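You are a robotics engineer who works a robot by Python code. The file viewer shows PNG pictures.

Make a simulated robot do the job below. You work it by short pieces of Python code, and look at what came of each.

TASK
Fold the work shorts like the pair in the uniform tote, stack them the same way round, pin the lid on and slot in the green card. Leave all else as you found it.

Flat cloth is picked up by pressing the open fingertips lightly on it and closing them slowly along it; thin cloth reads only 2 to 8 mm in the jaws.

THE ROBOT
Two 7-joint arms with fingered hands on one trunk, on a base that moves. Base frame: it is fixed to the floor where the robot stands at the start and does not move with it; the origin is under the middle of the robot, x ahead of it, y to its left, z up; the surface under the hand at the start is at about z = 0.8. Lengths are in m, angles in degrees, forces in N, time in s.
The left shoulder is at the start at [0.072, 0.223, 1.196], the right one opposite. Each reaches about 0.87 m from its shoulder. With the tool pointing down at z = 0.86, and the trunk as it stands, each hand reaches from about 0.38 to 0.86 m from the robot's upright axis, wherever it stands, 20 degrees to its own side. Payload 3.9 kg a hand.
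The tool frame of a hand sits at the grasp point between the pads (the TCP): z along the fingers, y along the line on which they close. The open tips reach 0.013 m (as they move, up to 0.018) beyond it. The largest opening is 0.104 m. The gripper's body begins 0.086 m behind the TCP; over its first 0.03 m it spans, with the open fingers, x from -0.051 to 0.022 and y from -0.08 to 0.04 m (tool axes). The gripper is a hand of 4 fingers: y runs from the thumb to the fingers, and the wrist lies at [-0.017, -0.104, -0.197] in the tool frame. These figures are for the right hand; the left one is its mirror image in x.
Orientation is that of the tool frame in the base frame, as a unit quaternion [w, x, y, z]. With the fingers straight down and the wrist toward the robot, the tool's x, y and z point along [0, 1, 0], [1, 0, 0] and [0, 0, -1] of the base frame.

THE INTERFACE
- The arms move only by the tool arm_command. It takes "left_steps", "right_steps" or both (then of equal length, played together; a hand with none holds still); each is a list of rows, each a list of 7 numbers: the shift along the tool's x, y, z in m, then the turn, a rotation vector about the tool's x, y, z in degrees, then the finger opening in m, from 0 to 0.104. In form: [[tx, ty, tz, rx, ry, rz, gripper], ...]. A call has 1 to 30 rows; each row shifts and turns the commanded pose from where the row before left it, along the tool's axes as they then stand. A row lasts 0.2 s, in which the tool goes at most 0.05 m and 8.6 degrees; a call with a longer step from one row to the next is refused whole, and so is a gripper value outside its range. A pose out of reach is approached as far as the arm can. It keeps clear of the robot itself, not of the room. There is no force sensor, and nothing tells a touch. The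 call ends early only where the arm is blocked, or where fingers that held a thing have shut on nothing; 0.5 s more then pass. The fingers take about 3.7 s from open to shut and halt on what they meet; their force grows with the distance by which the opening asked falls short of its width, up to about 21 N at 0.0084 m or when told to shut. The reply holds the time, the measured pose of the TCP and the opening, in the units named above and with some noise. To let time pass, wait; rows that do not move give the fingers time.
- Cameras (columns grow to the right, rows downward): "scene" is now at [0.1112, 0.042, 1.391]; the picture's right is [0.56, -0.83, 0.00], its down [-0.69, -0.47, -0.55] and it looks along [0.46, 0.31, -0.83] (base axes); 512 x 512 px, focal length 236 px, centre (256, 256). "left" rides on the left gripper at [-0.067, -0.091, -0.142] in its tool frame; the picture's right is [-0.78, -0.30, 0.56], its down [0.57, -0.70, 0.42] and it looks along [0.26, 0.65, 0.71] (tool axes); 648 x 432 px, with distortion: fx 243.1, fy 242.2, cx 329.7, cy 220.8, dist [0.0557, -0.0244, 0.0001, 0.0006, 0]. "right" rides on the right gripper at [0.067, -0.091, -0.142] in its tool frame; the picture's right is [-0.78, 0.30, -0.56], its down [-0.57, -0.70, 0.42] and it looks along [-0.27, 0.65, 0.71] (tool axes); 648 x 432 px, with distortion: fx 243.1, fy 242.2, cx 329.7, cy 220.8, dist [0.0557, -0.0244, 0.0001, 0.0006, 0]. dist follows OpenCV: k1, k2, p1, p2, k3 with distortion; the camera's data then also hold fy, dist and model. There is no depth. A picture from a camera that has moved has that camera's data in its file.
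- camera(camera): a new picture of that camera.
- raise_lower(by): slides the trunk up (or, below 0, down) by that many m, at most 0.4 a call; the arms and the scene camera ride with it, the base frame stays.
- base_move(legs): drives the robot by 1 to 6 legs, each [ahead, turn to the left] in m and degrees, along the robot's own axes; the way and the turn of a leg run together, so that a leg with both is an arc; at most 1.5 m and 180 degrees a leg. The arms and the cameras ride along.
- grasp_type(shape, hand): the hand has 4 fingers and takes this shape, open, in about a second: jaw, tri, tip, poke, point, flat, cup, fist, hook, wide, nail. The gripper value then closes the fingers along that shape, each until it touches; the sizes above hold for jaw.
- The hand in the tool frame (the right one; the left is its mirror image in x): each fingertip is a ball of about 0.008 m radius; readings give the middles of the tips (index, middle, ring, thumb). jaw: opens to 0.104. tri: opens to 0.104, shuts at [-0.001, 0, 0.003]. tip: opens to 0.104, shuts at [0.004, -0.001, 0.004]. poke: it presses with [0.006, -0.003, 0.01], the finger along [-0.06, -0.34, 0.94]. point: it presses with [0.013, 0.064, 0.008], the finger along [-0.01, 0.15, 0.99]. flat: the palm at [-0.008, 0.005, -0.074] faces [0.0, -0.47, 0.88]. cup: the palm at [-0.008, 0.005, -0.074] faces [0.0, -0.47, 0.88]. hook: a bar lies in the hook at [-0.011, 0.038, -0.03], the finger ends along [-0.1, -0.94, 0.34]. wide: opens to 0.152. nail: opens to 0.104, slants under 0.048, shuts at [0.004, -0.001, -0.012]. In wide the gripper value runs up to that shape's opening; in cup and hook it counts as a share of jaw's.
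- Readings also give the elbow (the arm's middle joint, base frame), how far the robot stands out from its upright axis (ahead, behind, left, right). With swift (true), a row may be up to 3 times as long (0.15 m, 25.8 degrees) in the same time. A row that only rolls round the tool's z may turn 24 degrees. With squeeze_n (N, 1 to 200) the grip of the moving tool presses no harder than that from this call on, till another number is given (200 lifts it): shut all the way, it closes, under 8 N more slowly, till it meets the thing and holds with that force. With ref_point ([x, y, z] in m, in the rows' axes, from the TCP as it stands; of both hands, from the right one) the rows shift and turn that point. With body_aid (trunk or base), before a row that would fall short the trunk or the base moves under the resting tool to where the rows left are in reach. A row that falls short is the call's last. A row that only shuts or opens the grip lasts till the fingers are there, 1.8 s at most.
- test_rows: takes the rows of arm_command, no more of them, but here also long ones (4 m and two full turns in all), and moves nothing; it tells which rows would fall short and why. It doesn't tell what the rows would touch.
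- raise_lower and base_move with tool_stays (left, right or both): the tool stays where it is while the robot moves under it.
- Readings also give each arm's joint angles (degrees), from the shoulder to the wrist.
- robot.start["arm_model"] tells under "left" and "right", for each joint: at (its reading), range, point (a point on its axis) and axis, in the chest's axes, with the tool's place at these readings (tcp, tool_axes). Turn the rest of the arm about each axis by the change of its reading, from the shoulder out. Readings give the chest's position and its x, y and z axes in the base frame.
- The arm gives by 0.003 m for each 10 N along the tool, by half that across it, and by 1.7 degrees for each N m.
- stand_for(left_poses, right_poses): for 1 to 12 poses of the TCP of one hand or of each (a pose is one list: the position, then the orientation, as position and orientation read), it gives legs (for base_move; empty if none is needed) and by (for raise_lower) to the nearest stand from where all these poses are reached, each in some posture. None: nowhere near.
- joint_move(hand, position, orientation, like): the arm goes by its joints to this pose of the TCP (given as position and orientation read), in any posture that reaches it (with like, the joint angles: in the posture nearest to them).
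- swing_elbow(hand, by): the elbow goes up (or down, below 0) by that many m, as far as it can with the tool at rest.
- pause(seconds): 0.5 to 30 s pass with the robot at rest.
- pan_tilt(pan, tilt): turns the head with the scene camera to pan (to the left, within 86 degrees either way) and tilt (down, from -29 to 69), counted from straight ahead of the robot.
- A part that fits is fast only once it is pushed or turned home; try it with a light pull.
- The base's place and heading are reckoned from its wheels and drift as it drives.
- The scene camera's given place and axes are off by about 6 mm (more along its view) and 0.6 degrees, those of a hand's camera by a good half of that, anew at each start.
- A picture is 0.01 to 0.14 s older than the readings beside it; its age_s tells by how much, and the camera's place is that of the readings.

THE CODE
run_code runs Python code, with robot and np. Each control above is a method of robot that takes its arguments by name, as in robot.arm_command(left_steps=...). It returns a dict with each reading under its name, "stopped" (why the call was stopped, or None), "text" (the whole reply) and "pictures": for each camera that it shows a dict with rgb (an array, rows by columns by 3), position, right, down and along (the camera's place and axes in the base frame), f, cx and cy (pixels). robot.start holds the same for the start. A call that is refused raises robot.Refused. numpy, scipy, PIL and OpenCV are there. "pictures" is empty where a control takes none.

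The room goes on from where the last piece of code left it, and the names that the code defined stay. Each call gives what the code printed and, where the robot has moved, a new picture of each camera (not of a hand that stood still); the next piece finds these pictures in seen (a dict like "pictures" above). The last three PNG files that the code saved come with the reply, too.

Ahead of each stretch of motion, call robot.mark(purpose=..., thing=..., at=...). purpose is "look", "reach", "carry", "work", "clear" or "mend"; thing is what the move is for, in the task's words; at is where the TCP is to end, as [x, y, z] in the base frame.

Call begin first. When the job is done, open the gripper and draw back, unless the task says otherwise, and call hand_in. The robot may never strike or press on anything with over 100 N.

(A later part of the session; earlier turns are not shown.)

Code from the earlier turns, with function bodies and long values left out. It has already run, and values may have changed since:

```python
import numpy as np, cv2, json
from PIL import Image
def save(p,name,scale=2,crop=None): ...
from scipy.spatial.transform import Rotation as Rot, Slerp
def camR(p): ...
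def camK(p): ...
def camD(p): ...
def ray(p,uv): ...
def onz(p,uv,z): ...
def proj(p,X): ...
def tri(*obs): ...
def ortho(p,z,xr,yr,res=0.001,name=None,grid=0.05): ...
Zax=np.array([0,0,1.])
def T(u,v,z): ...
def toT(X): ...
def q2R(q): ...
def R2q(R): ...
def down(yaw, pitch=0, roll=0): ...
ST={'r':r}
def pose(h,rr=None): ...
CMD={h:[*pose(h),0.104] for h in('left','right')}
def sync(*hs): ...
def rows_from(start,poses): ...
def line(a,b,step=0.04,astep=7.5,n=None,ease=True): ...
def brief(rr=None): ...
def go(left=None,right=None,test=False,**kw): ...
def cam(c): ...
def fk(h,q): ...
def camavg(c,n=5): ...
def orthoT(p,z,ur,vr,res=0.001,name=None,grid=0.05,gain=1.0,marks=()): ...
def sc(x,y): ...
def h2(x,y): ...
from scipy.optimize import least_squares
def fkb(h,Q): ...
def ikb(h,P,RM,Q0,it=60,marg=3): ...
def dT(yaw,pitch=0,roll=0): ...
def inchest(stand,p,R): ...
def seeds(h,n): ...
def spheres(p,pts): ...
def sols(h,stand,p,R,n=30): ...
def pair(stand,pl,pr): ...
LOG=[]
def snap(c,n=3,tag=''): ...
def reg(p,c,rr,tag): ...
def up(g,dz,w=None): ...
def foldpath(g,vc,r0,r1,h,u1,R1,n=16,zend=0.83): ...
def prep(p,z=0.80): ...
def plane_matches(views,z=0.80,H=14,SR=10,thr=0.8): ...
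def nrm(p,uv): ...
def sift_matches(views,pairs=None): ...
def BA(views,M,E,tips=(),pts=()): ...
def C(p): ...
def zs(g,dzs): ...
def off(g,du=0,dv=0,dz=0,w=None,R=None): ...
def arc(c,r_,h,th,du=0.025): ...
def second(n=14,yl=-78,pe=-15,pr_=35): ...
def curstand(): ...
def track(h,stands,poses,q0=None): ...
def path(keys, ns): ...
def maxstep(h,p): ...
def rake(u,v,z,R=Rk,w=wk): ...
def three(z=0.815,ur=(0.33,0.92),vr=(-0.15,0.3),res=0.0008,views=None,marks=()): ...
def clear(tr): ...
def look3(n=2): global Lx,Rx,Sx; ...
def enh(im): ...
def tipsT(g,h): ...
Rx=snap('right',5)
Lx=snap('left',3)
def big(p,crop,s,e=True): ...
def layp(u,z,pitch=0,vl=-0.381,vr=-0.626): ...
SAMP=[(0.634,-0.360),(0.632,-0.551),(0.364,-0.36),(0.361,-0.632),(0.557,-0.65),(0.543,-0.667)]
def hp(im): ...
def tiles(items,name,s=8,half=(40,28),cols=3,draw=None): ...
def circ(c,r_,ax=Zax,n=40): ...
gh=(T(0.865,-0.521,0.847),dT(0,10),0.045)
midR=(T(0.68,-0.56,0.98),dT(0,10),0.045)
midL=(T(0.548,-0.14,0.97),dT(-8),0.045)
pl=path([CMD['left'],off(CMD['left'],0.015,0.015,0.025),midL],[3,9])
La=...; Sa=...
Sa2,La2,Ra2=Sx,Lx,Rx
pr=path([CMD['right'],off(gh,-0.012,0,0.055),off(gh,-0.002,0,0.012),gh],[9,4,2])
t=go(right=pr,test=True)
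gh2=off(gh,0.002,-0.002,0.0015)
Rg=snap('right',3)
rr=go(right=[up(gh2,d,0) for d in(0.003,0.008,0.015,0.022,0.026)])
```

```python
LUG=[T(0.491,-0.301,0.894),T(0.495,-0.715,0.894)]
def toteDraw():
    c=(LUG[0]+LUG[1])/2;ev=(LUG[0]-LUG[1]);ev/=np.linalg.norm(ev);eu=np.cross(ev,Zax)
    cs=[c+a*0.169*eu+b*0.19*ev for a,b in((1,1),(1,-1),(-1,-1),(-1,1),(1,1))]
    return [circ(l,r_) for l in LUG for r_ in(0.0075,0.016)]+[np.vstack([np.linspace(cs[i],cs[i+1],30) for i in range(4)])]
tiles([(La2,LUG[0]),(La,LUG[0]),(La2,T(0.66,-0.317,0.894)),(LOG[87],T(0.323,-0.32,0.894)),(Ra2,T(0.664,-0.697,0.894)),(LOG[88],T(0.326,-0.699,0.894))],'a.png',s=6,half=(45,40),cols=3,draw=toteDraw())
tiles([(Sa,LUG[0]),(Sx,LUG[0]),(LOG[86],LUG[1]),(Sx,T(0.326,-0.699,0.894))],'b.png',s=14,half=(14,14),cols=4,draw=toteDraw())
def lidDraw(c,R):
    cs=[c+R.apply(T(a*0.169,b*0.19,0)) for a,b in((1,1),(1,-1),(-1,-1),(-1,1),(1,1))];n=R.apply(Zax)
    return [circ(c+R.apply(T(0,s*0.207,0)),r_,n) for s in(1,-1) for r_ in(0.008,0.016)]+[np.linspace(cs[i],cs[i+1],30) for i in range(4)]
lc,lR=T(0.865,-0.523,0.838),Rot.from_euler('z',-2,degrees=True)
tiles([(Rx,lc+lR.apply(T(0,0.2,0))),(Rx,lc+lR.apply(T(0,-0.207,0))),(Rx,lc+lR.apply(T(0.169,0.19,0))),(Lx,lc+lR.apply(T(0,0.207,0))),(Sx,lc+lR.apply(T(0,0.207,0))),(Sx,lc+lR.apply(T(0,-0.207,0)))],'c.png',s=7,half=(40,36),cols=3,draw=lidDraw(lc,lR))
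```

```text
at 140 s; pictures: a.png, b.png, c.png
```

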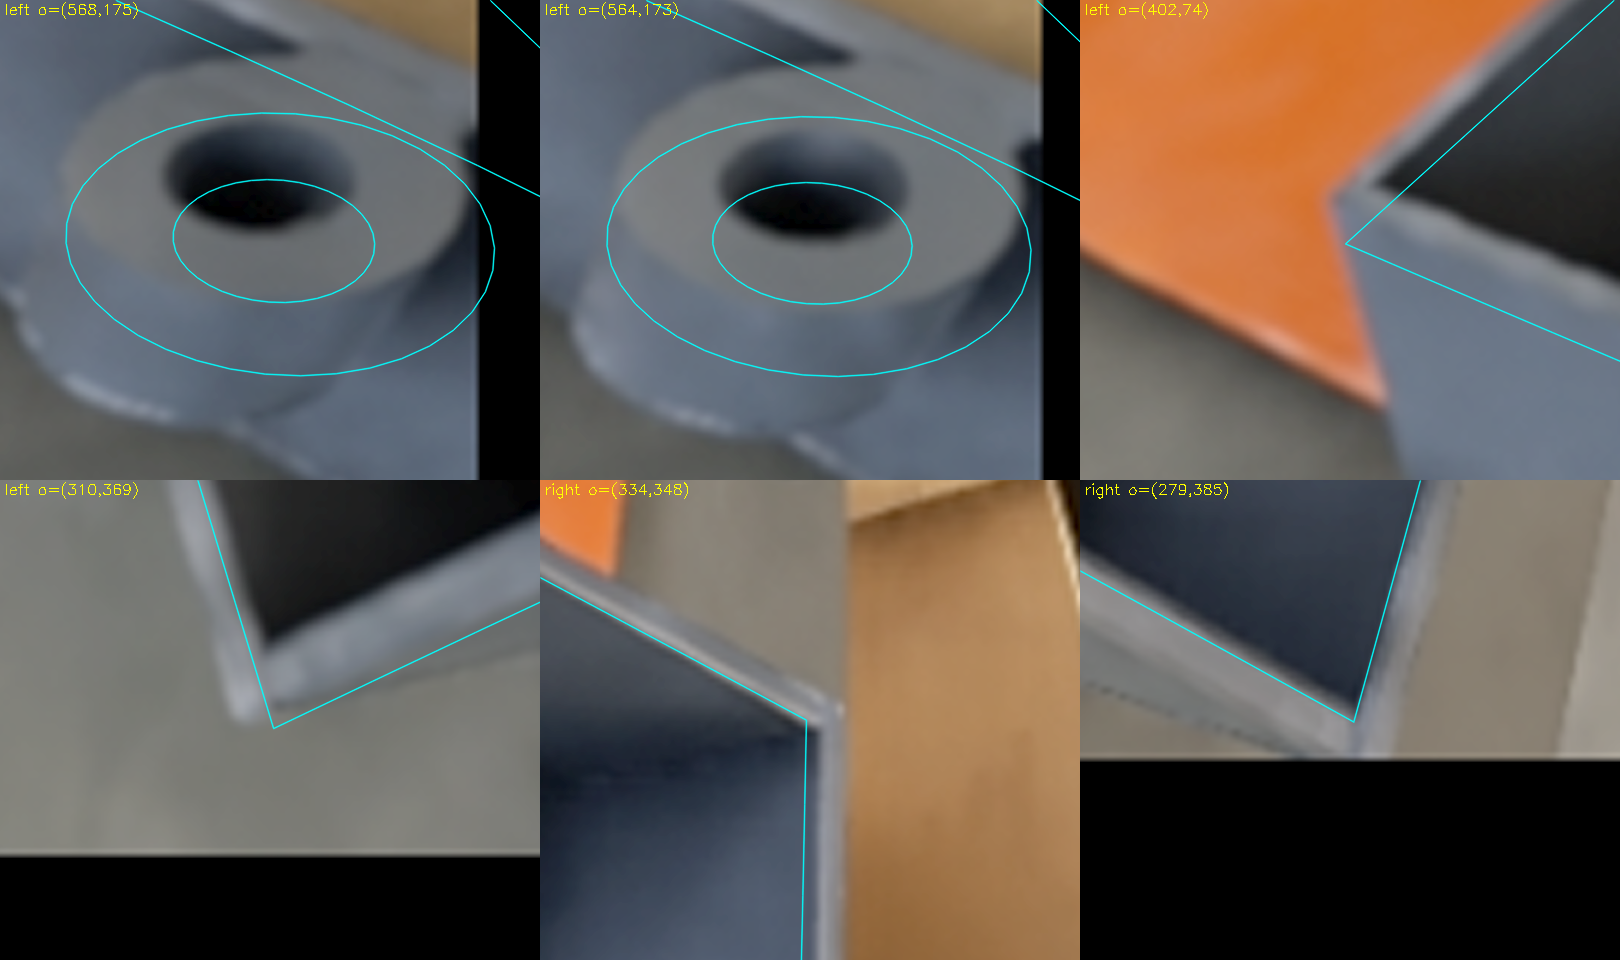

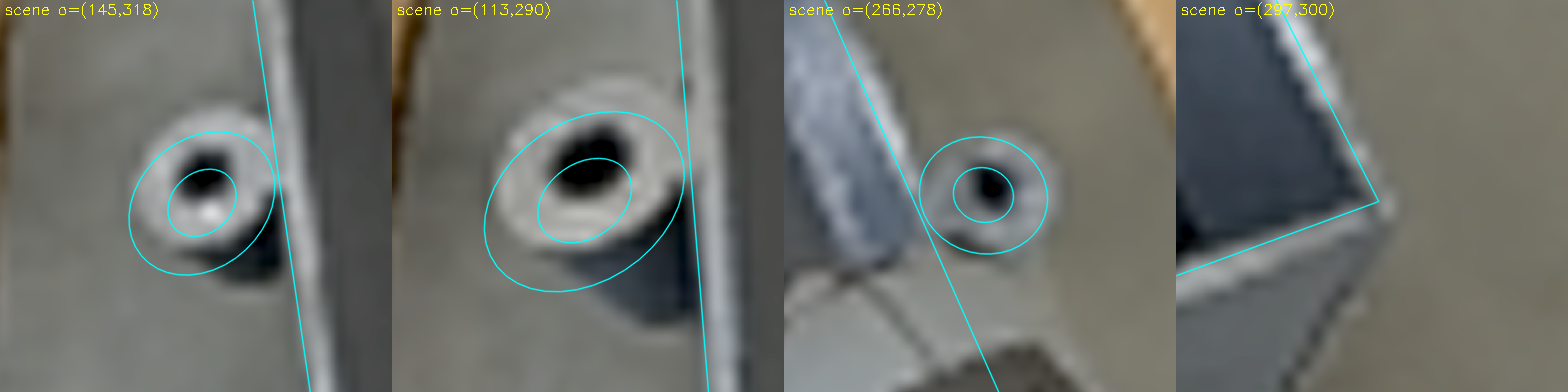

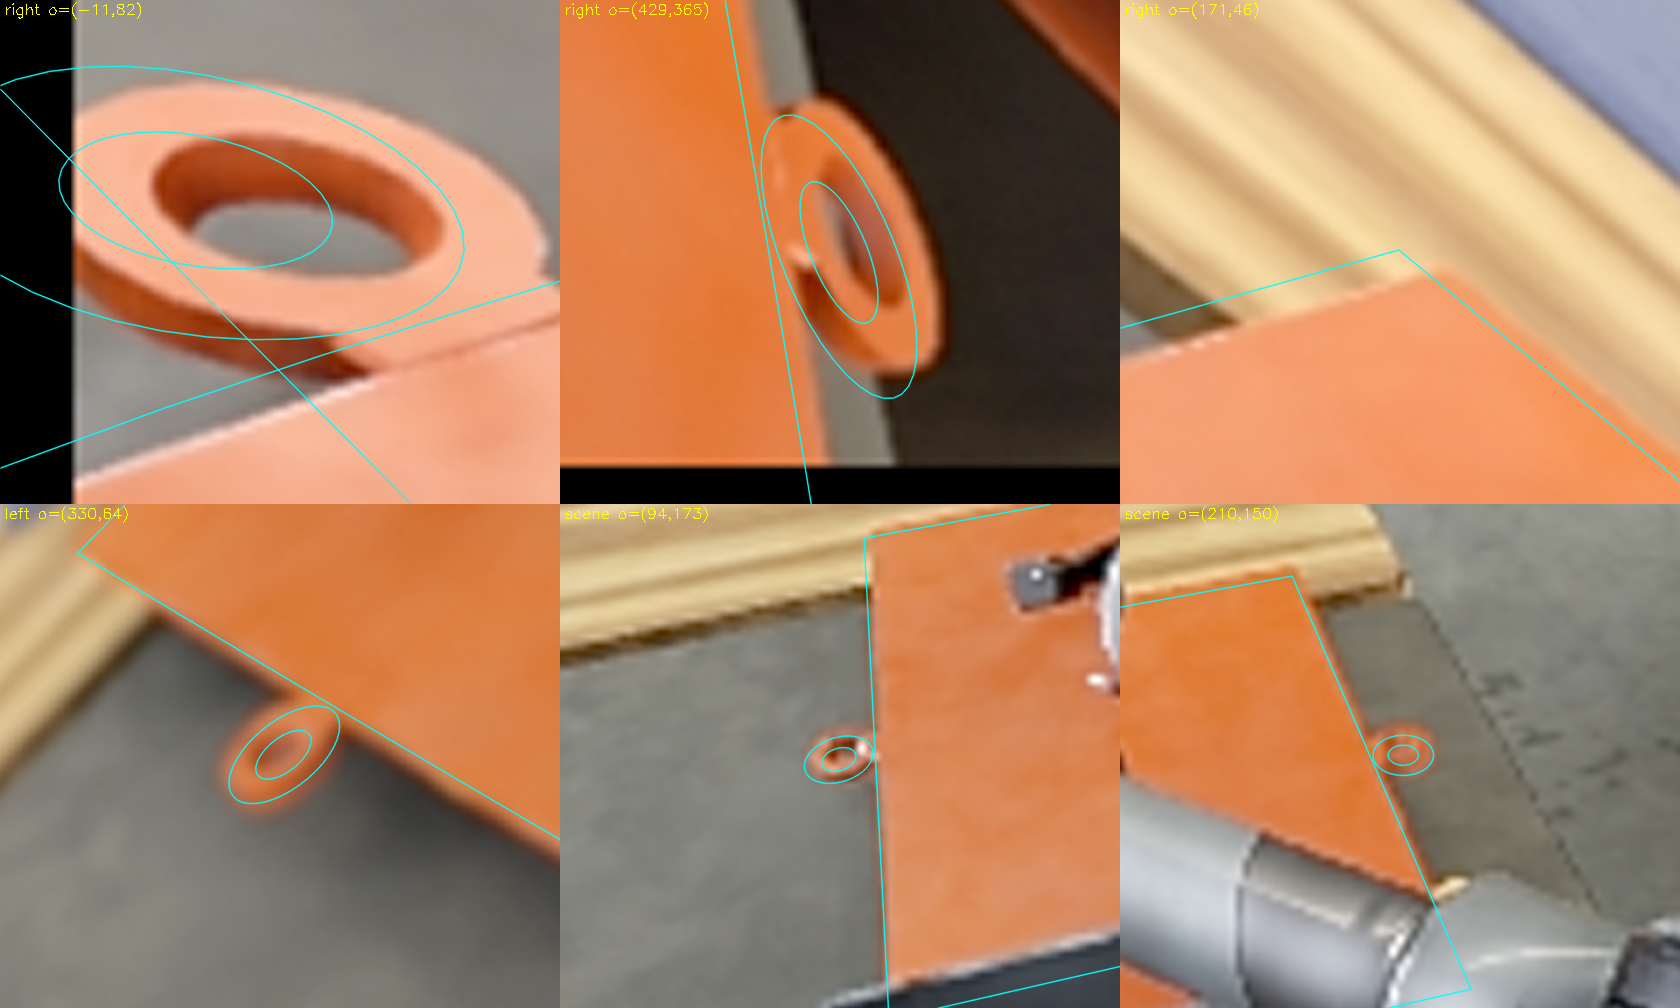

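```python
TO=[(La2,'L',(611.3,204.3)),(La,'L',(609.5,203.8)),(La2,(1,1),(443.5,106.5)),(LOG[87],(-1,1),(348.8,409)),(Ra2,(1,-1),(384.5,385.5)),(LOG[88],(-0.979,-0.981),(325.2,423.7)),(Sa,'L',(159.6,330.5)),(Sx,'L',(127.1,301.6)),(LOG[86],'R',(280.8,291.3)),(Sx,(-1,-1),(312.6,315.1))]
def mpt(k,a,b,l): return T(0,l,0) if k=='L' else T(0,-l,0) if k=='R' else T(0,0.0545,0) if k=='H' else T(k[0]*a,k[1]*b,0)
def perp(p,uv,X):
    o,d=ray(C(p),uv);v=X-o;return np.cross(d,v)/np.hypot(0.0009,np.linalg.norm(v)*0.003)
def f(x): return np.concatenate([perp(p,uv,T(*x[:3])+Rot.from_euler('z',x[3],degrees=True).apply(mpt(k,*x[4:7]))) for p,k,uv in TO])
res=least_squares(f,[0.493,-0.508,0.897,0.3,0.169,0.19,0.207]);TOTE=res.x;print(TOTE,np.abs(res.fun).max())
def lidfit(obs,x0):
    g=lambda x:np.concatenate([perp(p,uv,T(*x[:3])+Rot.from_rotvec(T(*x[3:6]),degrees=True).apply(mpt(k,x[6],x[7],0.2075))) for p,k,uv in obs]+[[(x[6]-TOTE[4])/0.002,(x[7]-TOTE[5])/0.002]])
    r_=least_squares(g,[*x0,0.169,0.19]);print('lid',r_.x,np.abs(r_.fun).max());return T(*r_.x[:3]),Rot.from_rotvec(T(*r_.x[3:6]),degrees=True)
lc,lR=lidfit([(Rx,'L',(31.6,111.4)),(Rx,'R',(472.1,397.9)),(Rx,(1,1),(217.9,84.3)),(Rx,'H',(246.5,252)),(Lx,'L',(369.6,99.1)),(Sx,'L',(134.4,208.6)),(Sx,'R',(250.9,184.4)),(Sx,(1,1),(138.3,177.1)),(Sx,(1,-1),(235.1,159.1))],[0.865,-0.523,0.838,0,0,-2])
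def hand_for_lid(dz):
    pp,RR=pose('right');D=Rot.from_euler('z',TOTE[3],degrees=True)*lR.inv()
    return (T(TOTE[0],TOTE[1],TOTE[2]+0.004+dz)+D.apply(pp-lc),D*RR,0.0)
e=hand_for_lid(0.0);print(toT(e[0]))
pr=path([CMD['right'],(T(0.862,-0.521,0.955),CMD['right'][1],0),(T(0.80,-0.519,0.985),e[1],0),off(e,0.02,0,0.04),up(e,0.022)],[6,5,14,4])
print(maxstep('right',pr));t=go(right=pr+[e],test=True)
s0=curstand();tr=track('right',[s0]*len(pr),pr)
for o in tr[::4]: print(o[0].round(),round(o[1],3),o[2].round(3))
```

```text
[ 0.4946 -0.5094  0.8997 -0.1031  0.1717  0.1902  0.2058] 0.5901354165013575
lid [ 0.8694 -0.5248  0.838  -0.6918  0.0595 -2.5712  0.1718  0.19  ] 0.959583834227895
[ 0.4899 -0.5069  0.9398]
(np.float64(0.026), np.float64(0.7))
every row is in reach
right fingertips at the last pose, as now bent (base frame): [[0.655, -0.263, 0.938], [0.663, -0.281, 0.938], [0.671, -0.299, 0.941], [0.637, -0.28, 0.936]]
[ 54.  11. -38.  45.   7. -49.  50.] 0.0 [ 0.412 -0.681  1.084]
[ 55.  13. -35.  54.   9. -58.  47.] 0.0 [ 0.417 -0.694  1.089]
[ 50.  16. -33.  70.   9. -67.  46.] 0.0 [ 0.406 -0.718  1.073]
[ 40.  19. -34.  89.   5. -76.  47.] 0.0 [ 0.373 -0.744  1.037]
[ 28.  20. -37. 110.  -1. -87.  51.] 0.0 [ 0.324 -0.766  1.   ]
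[ 18.  21. -44. 126. -10. -95.  54.] 0.0 [ 0.275 -0.781  0.976]
[ 12.  22. -51. 134. -17. -99.  57.] 0.0 [ 0.244 -0.79   0.966]
[  9.  24. -55. 135. -21. -97.  59.] 0.0 [ 0.225 -0.801  0.964]
at 140 s; pictures: scene
```

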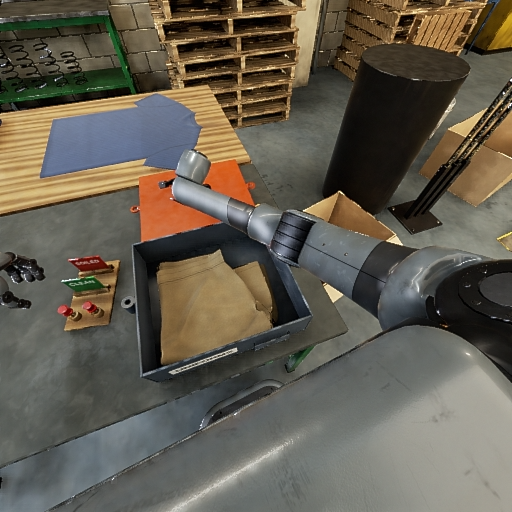

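```python
pp0,RR0=pose('right')
rr=go(right=pr);look3(4)
pp,RR=pose('right');lc=pp+(RR*RR0.inv()).apply(lc-pp0);lR=RR*RR0.inv()*lR;print(toT(lc),toT(lR.as_rotvec(degrees=True)))
def lidDraw(c,R):
    cs=[c+R.apply(T(a*0.1717,b*0.19,0)) for a,b in((1,1),(1,-1),(-1,-1),(-1,1),(1,1))];n=R.apply(Zax)
    return [circ(c+R.apply(T(0,s*0.2065,0)),r_,n) for s in(1,-1) for r_ in(0.009,0.016)]+[np.linspace(cs[i],cs[i+1],30) for i in range(4)]
def lidtiles(name='c.png'):
    F=lambda a,b:lc+lR.apply(T(a,b,0))
    tiles([(Rx,F(0,0.2)),(Rx,F(0,-0.207)),(Rx,F(0.17,0.19)),(Lx,F(0,0.207)),(Lx,F(0.17,0.19)),(Sx,F(-0.04,0.207)),(Sx,F(-0.17,0.19)),(Sx,F(0.17,0.19)),(Sx,F(0.1,-0.19))],name,s=6,half=(44,32),cols=3,draw=lidDraw(lc,lR))
lidtiles()
```

```text
t 146.5 stopped None base [0.2478, -0.4321, 27.7] chest [0.249, -0.4335, 1.2312]
  left [0.5603 0.0837 0.9672] T [ 0.5492 -0.139   0.9672] err [-0.0013  0.002  -0.001 ] aerr 0.0 g 0.0452 q [13.6, 95.8, -32.2, 128.9, 56.4, -40.7, 44.2] elb [0.1131, 0.0735, 1.2526]
  right [ 0.6454 -0.2767  0.9619] T [ 0.4886 -0.5043  0.9619] err [-0.0022  0.0019  0.0001] aerr 0.4 g 0.013 q [10.4, 24.7, -55.8, 135.3, -20.3, -98.2, 60.1] elb [0.523, -0.6532, 0.9663]
[ 0.4933 -0.5071  0.9259] [-0.4243 -0.0504 -0.1225]
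at 146 s; pictures: scene, right, c.png
```

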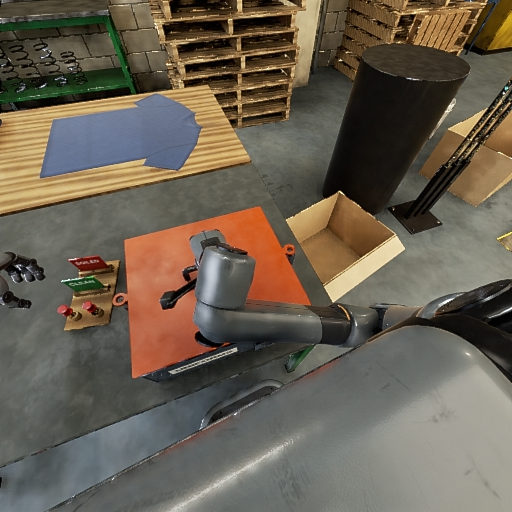

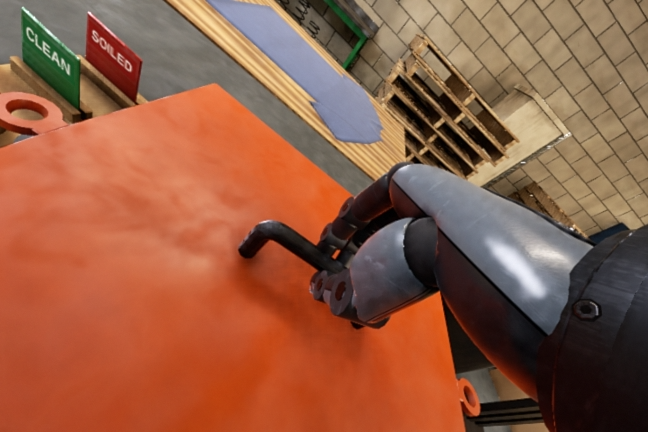

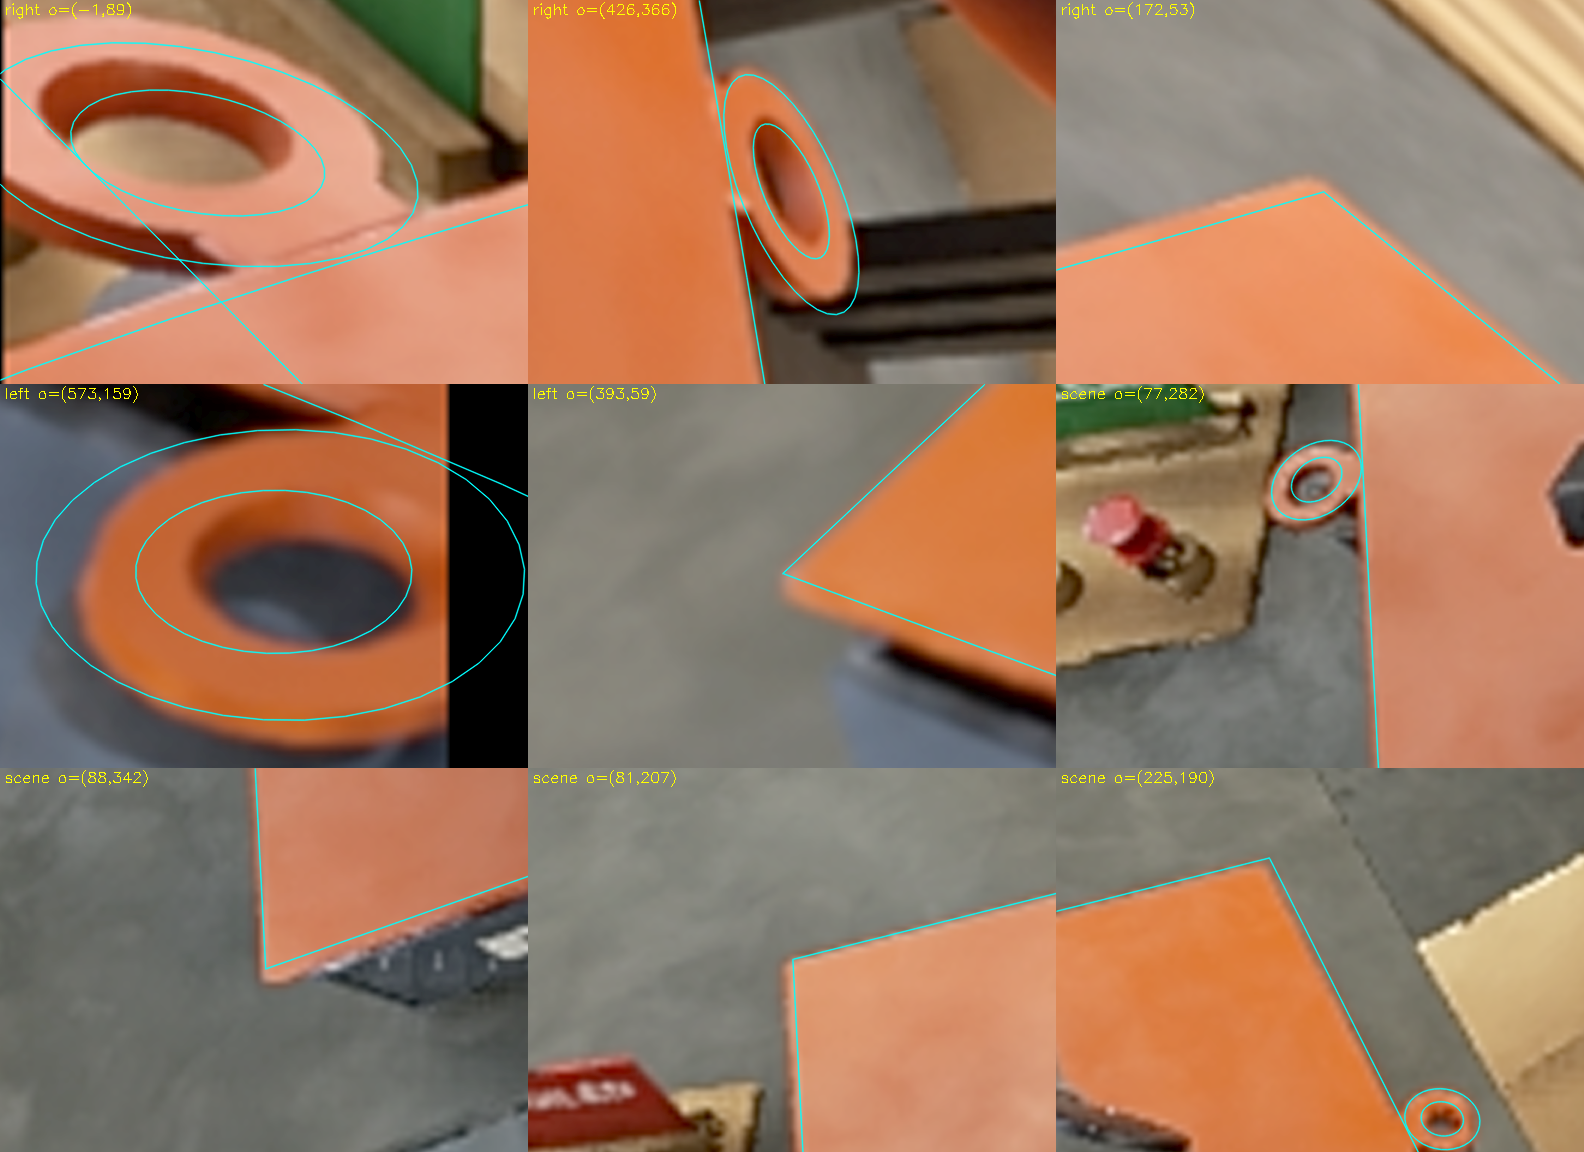

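```python
def lidfit(obs,x0):
    g=lambda x:np.concatenate([perp(p,uv,T(*x[:3])+Rot.from_rotvec(T(*x[3:6]),degrees=True).apply(mpt(k,x[6],x[7],0.2065))) for p,k,uv in obs]+[[(x[6]-TOTE[4])/0.002,(x[7]-TOTE[5])/0.002]])
    r_=least_squares(g,[*x0,0.169,0.19]);print('lid',r_.x,np.abs(r_.fun).max());return T(*r_.x[:3]),Rot.from_rotvec(T(*r_.x[3:6]),degrees=True)
lc,lR=lidfit([(Rx,'L',(26.7,109.3)),(Rx,'R',(469.7,396.3)),(Rx,(1,1),(215.2,82)),(Lx,'L',(626.3,189.7)),(Lx,(1,1),(435.2,90.8)),(Sx,'L',(119.7,299)),(Sx,'R',(289.3,248.8)),(Sx,(1,1),(123.8,239.2)),(Sx,(1,-1),(260.2,206)),(Sx,(-1,1),(131.7,377.8))],[0.49,-0.507,0.926,0,0,0])
print(TOTE)
e=hand_for_lid(0.0);print(toT(e[0]),toT(CMD['right'][0]),toT((e[1]*CMD['right'][1].inv()).as_rotvec(degrees=True)))
Rt=Rot.from_euler('z',TOTE[3],degrees=True);tc=T(*TOTE[:3])
tiles([(Lx,tc+T(0,0.206,0.01)),(Lx,tc+T(0.17,0.19,0.01))],'a.png',s=8,half=(56,44),cols=2,draw=lidDraw(lc,lR)+lidDraw(tc,Rt))
```

```text
lid [ 0.4917 -0.507   0.9279  0.2489  0.5508  0.3624  0.1725  0.1902] 0.7808516505901515
[ 0.4946 -0.5094  0.8997 -0.1031  0.1717  0.1902  0.2058]
[ 0.4912 -0.5066  0.9377] [ 0.4899 -0.5069  0.9618] [-0.6739 -0.599  -0.4868]
at 146 s; pictures: a.png
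```

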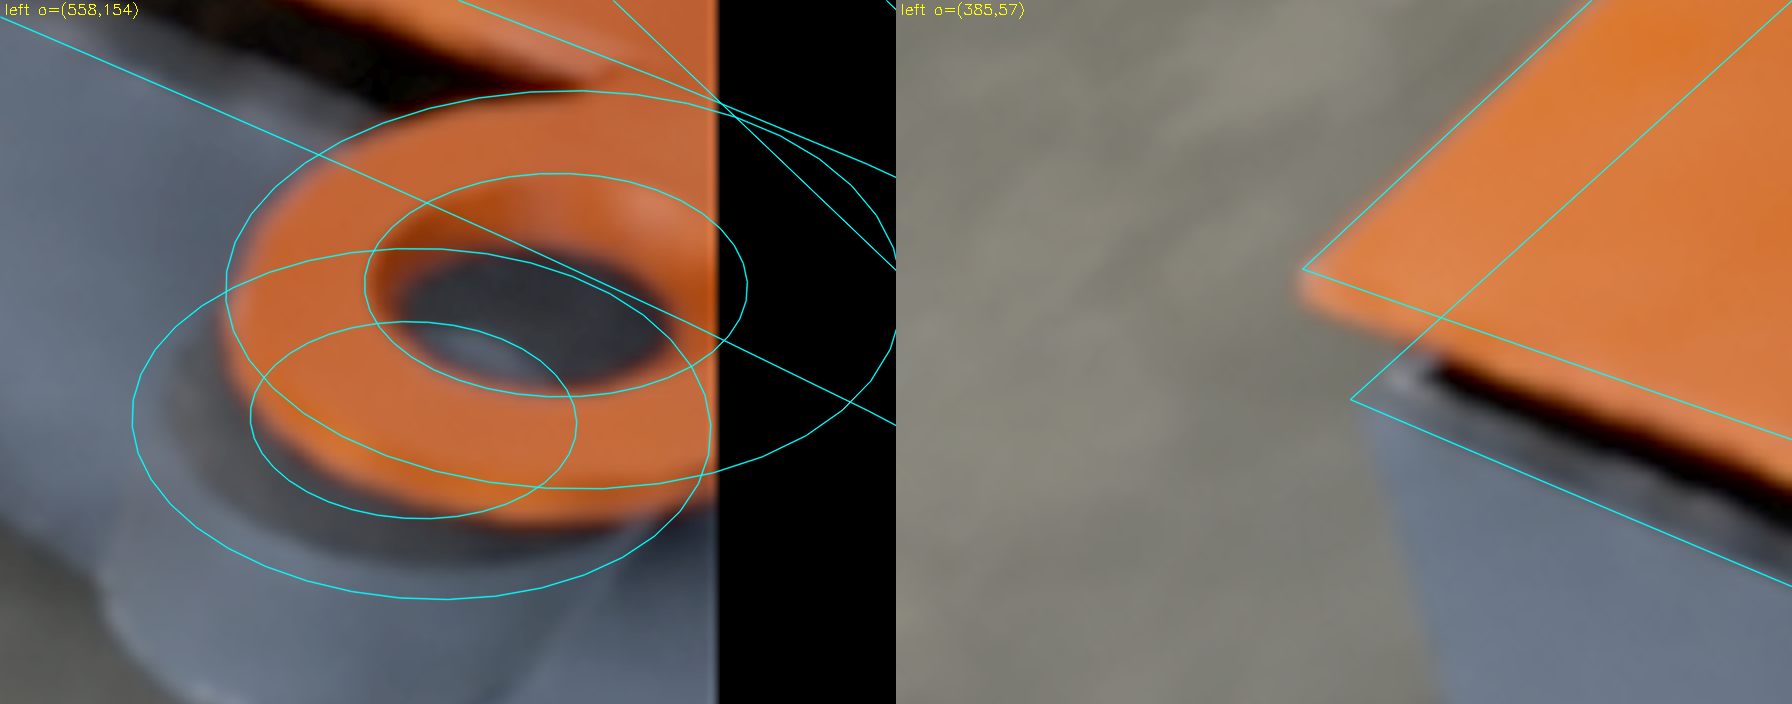

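```python
def comp(h,g,k=0.7):
    pp,RR=pose(h);dR=Rot.from_rotvec((CMD[h][1]*RR.inv()).as_rotvec()*k)
    return (g[0]+k*(CMD[h][0]-pp),dR*g[1],g[2])
ec=comp('right',e)
pp0,RR0=pose('right')
rr=go(right=zs(ec,[0.02,0.016,0.012,0.008,0.004,0.001,-0.001]));look3(4)
print(rr['right_fingertips'])
pp,RR=pose('right');lc=pp+(RR*RR0.inv()).apply(lc-pp0);lR=RR*RR0.inv()*lR;print(toT(lc),toT(lR.as_rotvec(degrees=True)))
lc,lR=tc+T(0,0,0.004),Rt;lidtiles()
```

```text
t 148.3 stopped None base [0.2478, -0.4321, 27.7] chest [0.2472, -0.4347, 1.2306]
  left [0.5614 0.0824 0.9693] T [ 0.5497 -0.1406  0.9693] err [-0.0002  0.0007  0.0011] aerr 0.1 g 0.0452 q [13.6, 95.8, -32.2, 128.9, 56.4, -40.7, 44.2] elb [0.1129, 0.0713, 1.2531]
  right [ 0.6482 -0.2778  0.9394] T [ 0.4908 -0.5064  0.9394] err [-0.002   0.0013  0.0028] aerr 0.3 g 0.013 q [8.4, 26.1, -56.8, 132.9, -22.3, -94.1, 62.3] elb [0.5155, -0.6629, 0.9634]
[[0.0085, 0.0134, 0.0028], [-0.0111, 0.0134, 0.003], [-0.0306, 0.0153, 0.0007], [0.0014, -0.0091, 0.0009]]
[ 0.4941 -0.5092  0.9054] [ 0.049   0.1095 -0.1686]
at 148 s; pictures: scene, right, c.png
```

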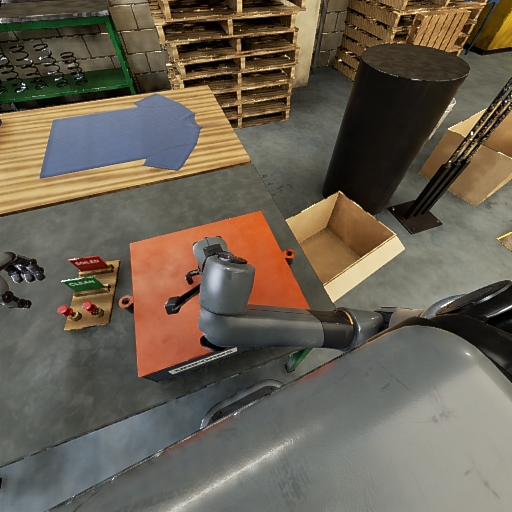

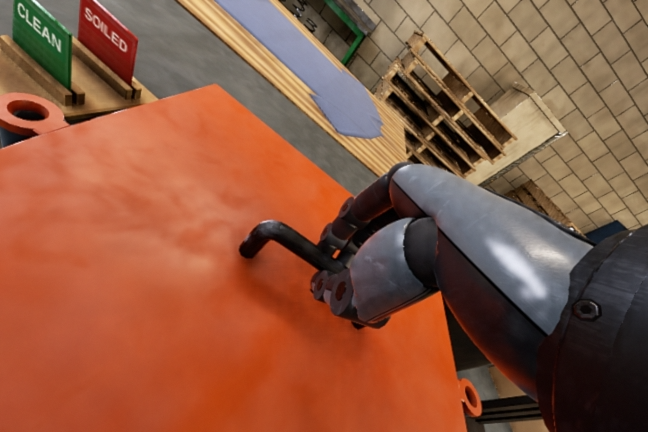

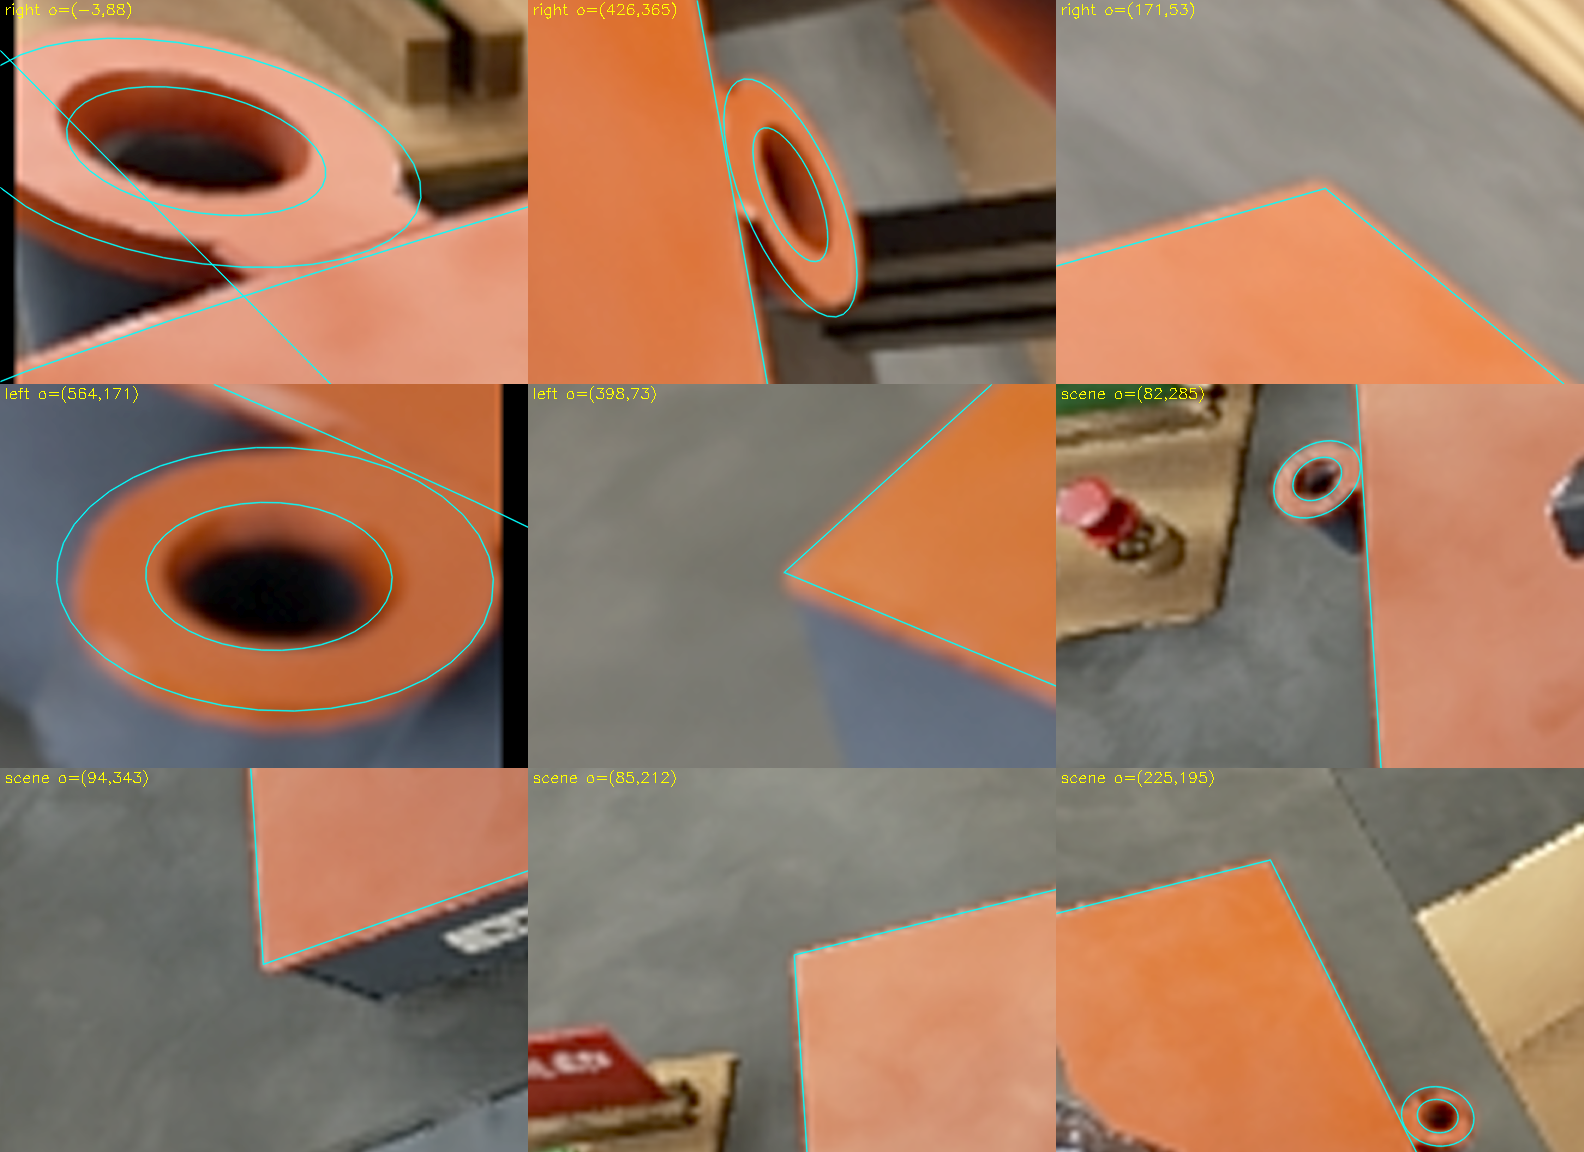

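```python
robot.mark(purpose='work',thing='press the lid home',at=up(ec,-0.004)[0].tolist())
rr=go(right=zs(ec,[-0.0025,-0.004]));print(rr['right_fingertips'])
parkR=(T(0.50,-0.87,0.975),dT(15,0),0.045)
robot.mark(purpose='clear',thing='lid handle',at=parkR[0].tolist())
pr=[up(ec,d,w) for d,w in((-0.001,0.008),(0,0.016),(0,0.024),(0.001,0.032),(0.003,0.04))]
pr+=path([pr[-1],off(ec,0,-0.005,0.04,0.045),(T(0.495,-0.62,0.995),dT(6,7),0.045),parkR],[4,5,9])
print(maxstep('right',pr));t=go(right=pr,test=True)
if 'every row is in reach' in t['text']:
    rr=go(right=pr);look3(5)
PIN=[T(0.548,-0.1385,0.867),T(0.5385,-0.194,0.867)]
def pinDraw(top,ax=Zax,ln=0.058): return [circ(top,0.012,ax),circ(top-0.022*ax,0.012,ax),circ(top-ln*ax,0.005,ax),np.array([top,top-ln*ax])]
def pd(p):
    o=np.zeros(3) if p['stand']==3 else np.array([-0.0005,0.0052,0]);return sum([pinDraw(x+o) for x in PIN],[])
pm=(PIN[0]+PIN[1])/2-[0,0,0.025]
tiles([(p,pm) for p in(Lx,LOG[78],LOG[1],LOG[4],LOG[38],LOG[31])],'a.png',s=5,half=(60,52),cols=3,draw=pd)
tiles([(Rx,tc+T(0,-0.206,0)),(Lx,tc+T(0,0.206,0))],'b.png',s=8,half=(50,44),cols=2,draw=lidDraw(tc+T(0,0,0.005),Rt)[:4])
```

```text
t 149.1 stopped None base [0.2478, -0.4321, 27.7] chest [0.2493, -0.4331, 1.2307]
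  left [0.5609 0.0823 0.9664] T [ 0.5492 -0.1405  0.9664] err [-0.0007  0.0006 -0.0018] aerr 0.0 g 0.0452 q [13.6, 95.8, -32.2, 128.9, 56.4, -40.7, 44.2] elb [0.1152, 0.0718, 1.254]
  right [ 0.6494 -0.2765  0.9341] T [ 0.4924 -0.5057  0.9341] err [-0.0008  0.0026  0.0005] aerr 0.4 g 0.0128 q [8.1, 26.3, -57.0, 132.2, -22.5, -93.3, 62.7] elb [0.5165, -0.6619, 0.9657]
[[0.0087, 0.0117, 0.0022], [-0.0111, 0.0117, 0.0021], [-0.0307, 0.013, 0.001], [-0.0001, -0.0061, 0.0004]]
(np.float64(0.032), np.float64(1.5))
right hand would fall short: row 14, 15, 16, 17, 18, 19, 20, 21, 22, 23 (row 14: the arm would meet the robot's body; short by 0.02 m and 1.0 degrees; another posture of the arm reaches the last pose; with body_aid the robot looks for a place from which the rows are in reach)
right fingertips at the last pose, as now bent (base frame): [[0.798, -0.595, 0.973], [0.81, -0.61, 0.973], [0.823, -0.625, 0.974], [0.789, -0.612, 0.975]]
at 149 s; pictures: scene, right, a.png, b.png
```

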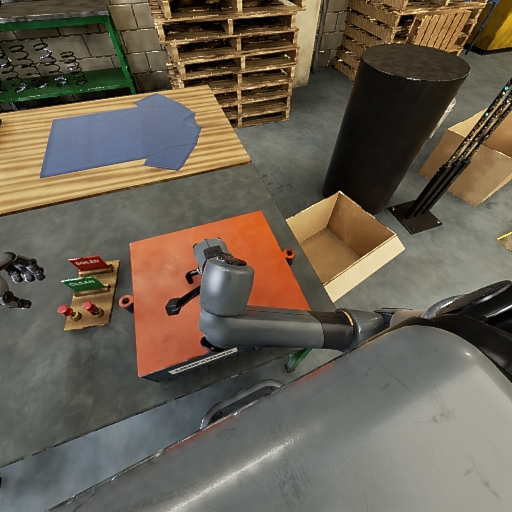

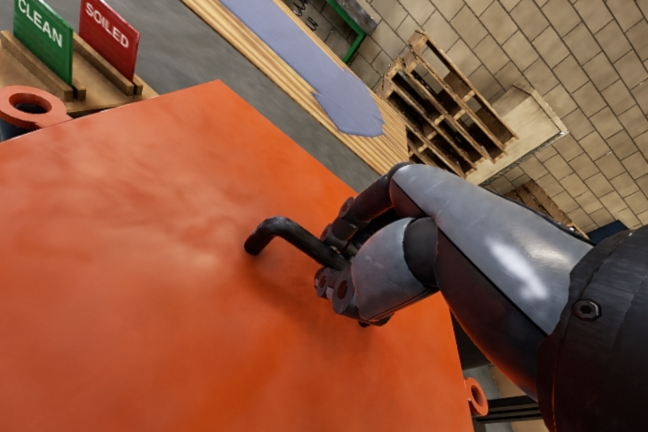

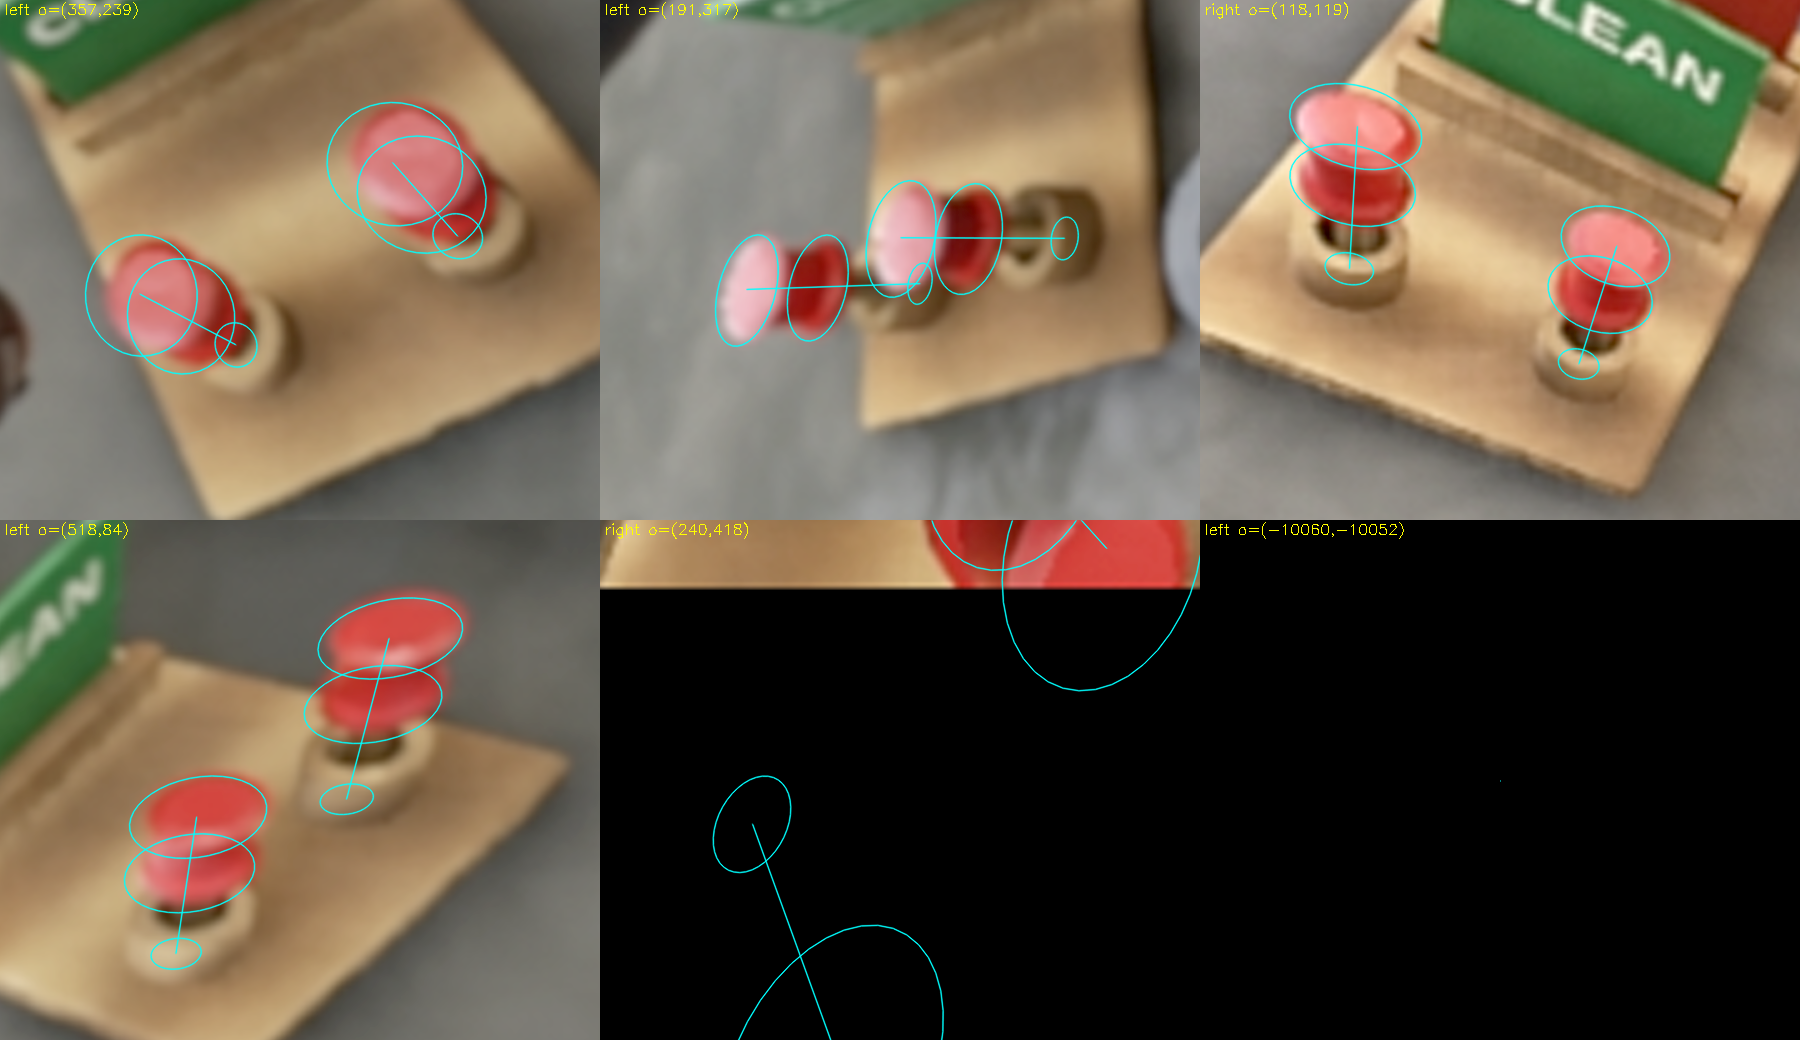

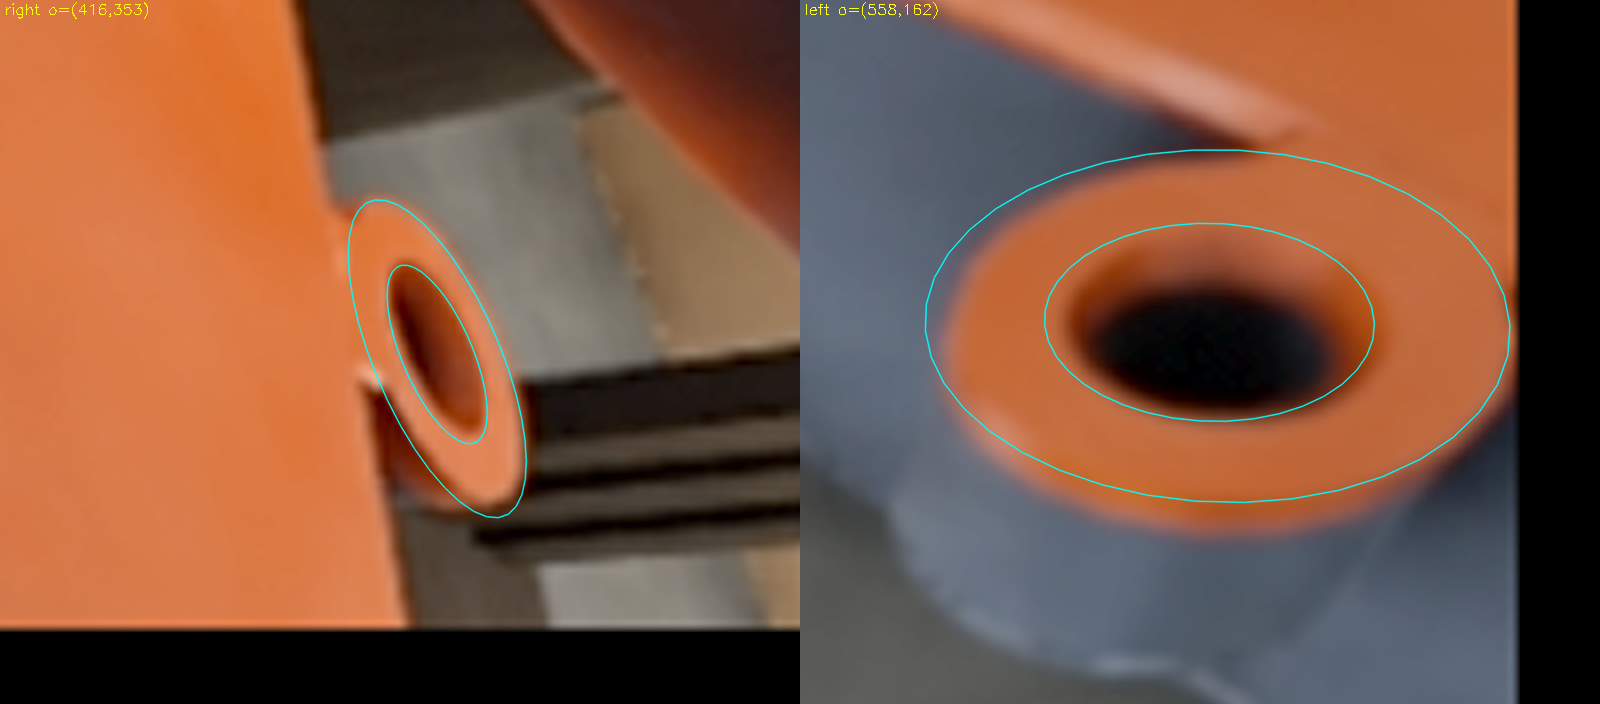

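```python
PIN=[T(0.5465,-0.1405,0.867),T(0.5365,-0.1965,0.867)]
def pinpose(top,R,w=0.04): return (top+np.array([0,0,-0.0105])-R.apply([0.001,0.002,0.003]),R,w)
g1=pinpose(PIN[0],dT(-35))
parkR=(T(0.52,-0.88,0.975),dT(25,0),0.045)
pr=[up(ec,d,w) for d,w in((-0.002,0.008),(-0.002,0.016),(-0.001,0.024),(0.0,0.032),(0.003,0.04))]
pr+=path([pr[-1],off(ec,0.004,-0.003,0.036,0.045),(T(0.55,-0.60,0.985),dT(10,4),0.045),(T(0.56,-0.76,0.98),dT(20,0),0.045),parkR],[4,4,5,5])
pl=[CMD['left']]*9+line(CMD['left'],up(g1,0.035),n=14)
print(maxstep('right',pr));t=go(left=pl,right=pr,test=True)
if 'every row is in reach' in t['text']:
    robot.mark(purpose='clear',thing='lid handle',at=parkR[0].tolist())
    rr=go(right=pr[:9])
    robot.mark(purpose='reach',thing='first lid pin',at=g1[0].tolist())
    rr=go(left=pl[9:],right=pr[9:]);look3(5);Lp1=Lx;Rlug=Rx
    tiles([(p,pm) for p in(Lx,La2)],'a.png',s=6,half=(75,66),cols=2,draw=pd)
    tiles([(Rx,tc+T(0,-0.206,0)),(Lx,tc+T(0,0.206,0))],'b.png',s=8,half=(50,44),cols=2,draw=lidDraw(tc+T(0,0,0.005),Rt)[:4])
```

```text
(np.float64(0.035), np.float64(3.5))
every row is in reach
left fingertips at the last pose, as now bent (base frame): [[0.582, 0.066, 0.891], [0.588, 0.086, 0.891], [0.592, 0.106, 0.895], [0.524, 0.089, 0.892]]
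right fingertips at the last pose, as now bent (base frame): [[0.818, -0.596, 0.973], [0.832, -0.609, 0.973], [0.848, -0.621, 0.974], [0.813, -0.614, 0.975]]
t 152.2 stopped None base [0.2478, -0.4321, 27.7] chest [0.2482, -0.4339, 1.2302]
  left [0.5605 0.0822 0.9667] T [ 0.5488 -0.1405  0.9667] err [-0.0011  0.0005 -0.0015] aerr 0.0 g 0.0452 q [13.6, 95.8, -32.2, 128.9, 56.4, -40.7, 44.2] elb [0.1152, 0.0718, 1.254]
  right [ 0.6537 -0.2771  0.9724] T [ 0.4961 -0.5079  0.9724] err [-0.0013  0.0033 -0.0012] aerr 0.3 g 0.0436 q [11.6, 24.3, -54.4, 135.6, -19.5, -99.4, 59.3] elb [0.5288, -0.6435, 0.9648]
t 156.0 stopped None base [0.2478, -0.4321, 27.7] chest [0.2482, -0.4341, 1.2304]
  left [0.555  0.0811 0.8953] T [ 0.5433 -0.1394  0.8953] err [-0.0012  0.0004  0.0008] aerr 0.1 g 0.041 q [17.9, 88.5, -40.0, 118.3, 82.3, -33.3, -6.7] elb [0.1302, 0.0742, 1.216]
  right [ 0.8182 -0.6092  0.9751] T [ 0.5197 -0.8778  0.9751] err [-0.0011  0.002   0.0001] aerr 0.4 g 0.0436 q [-18.1, 42.3, 26.6, 130.7, 61.7, -82.1, -10.8] elb [0.4551, -0.8063, 1.0323]
at 156 s; pictures: scene, right, left, a.png, b.png
```

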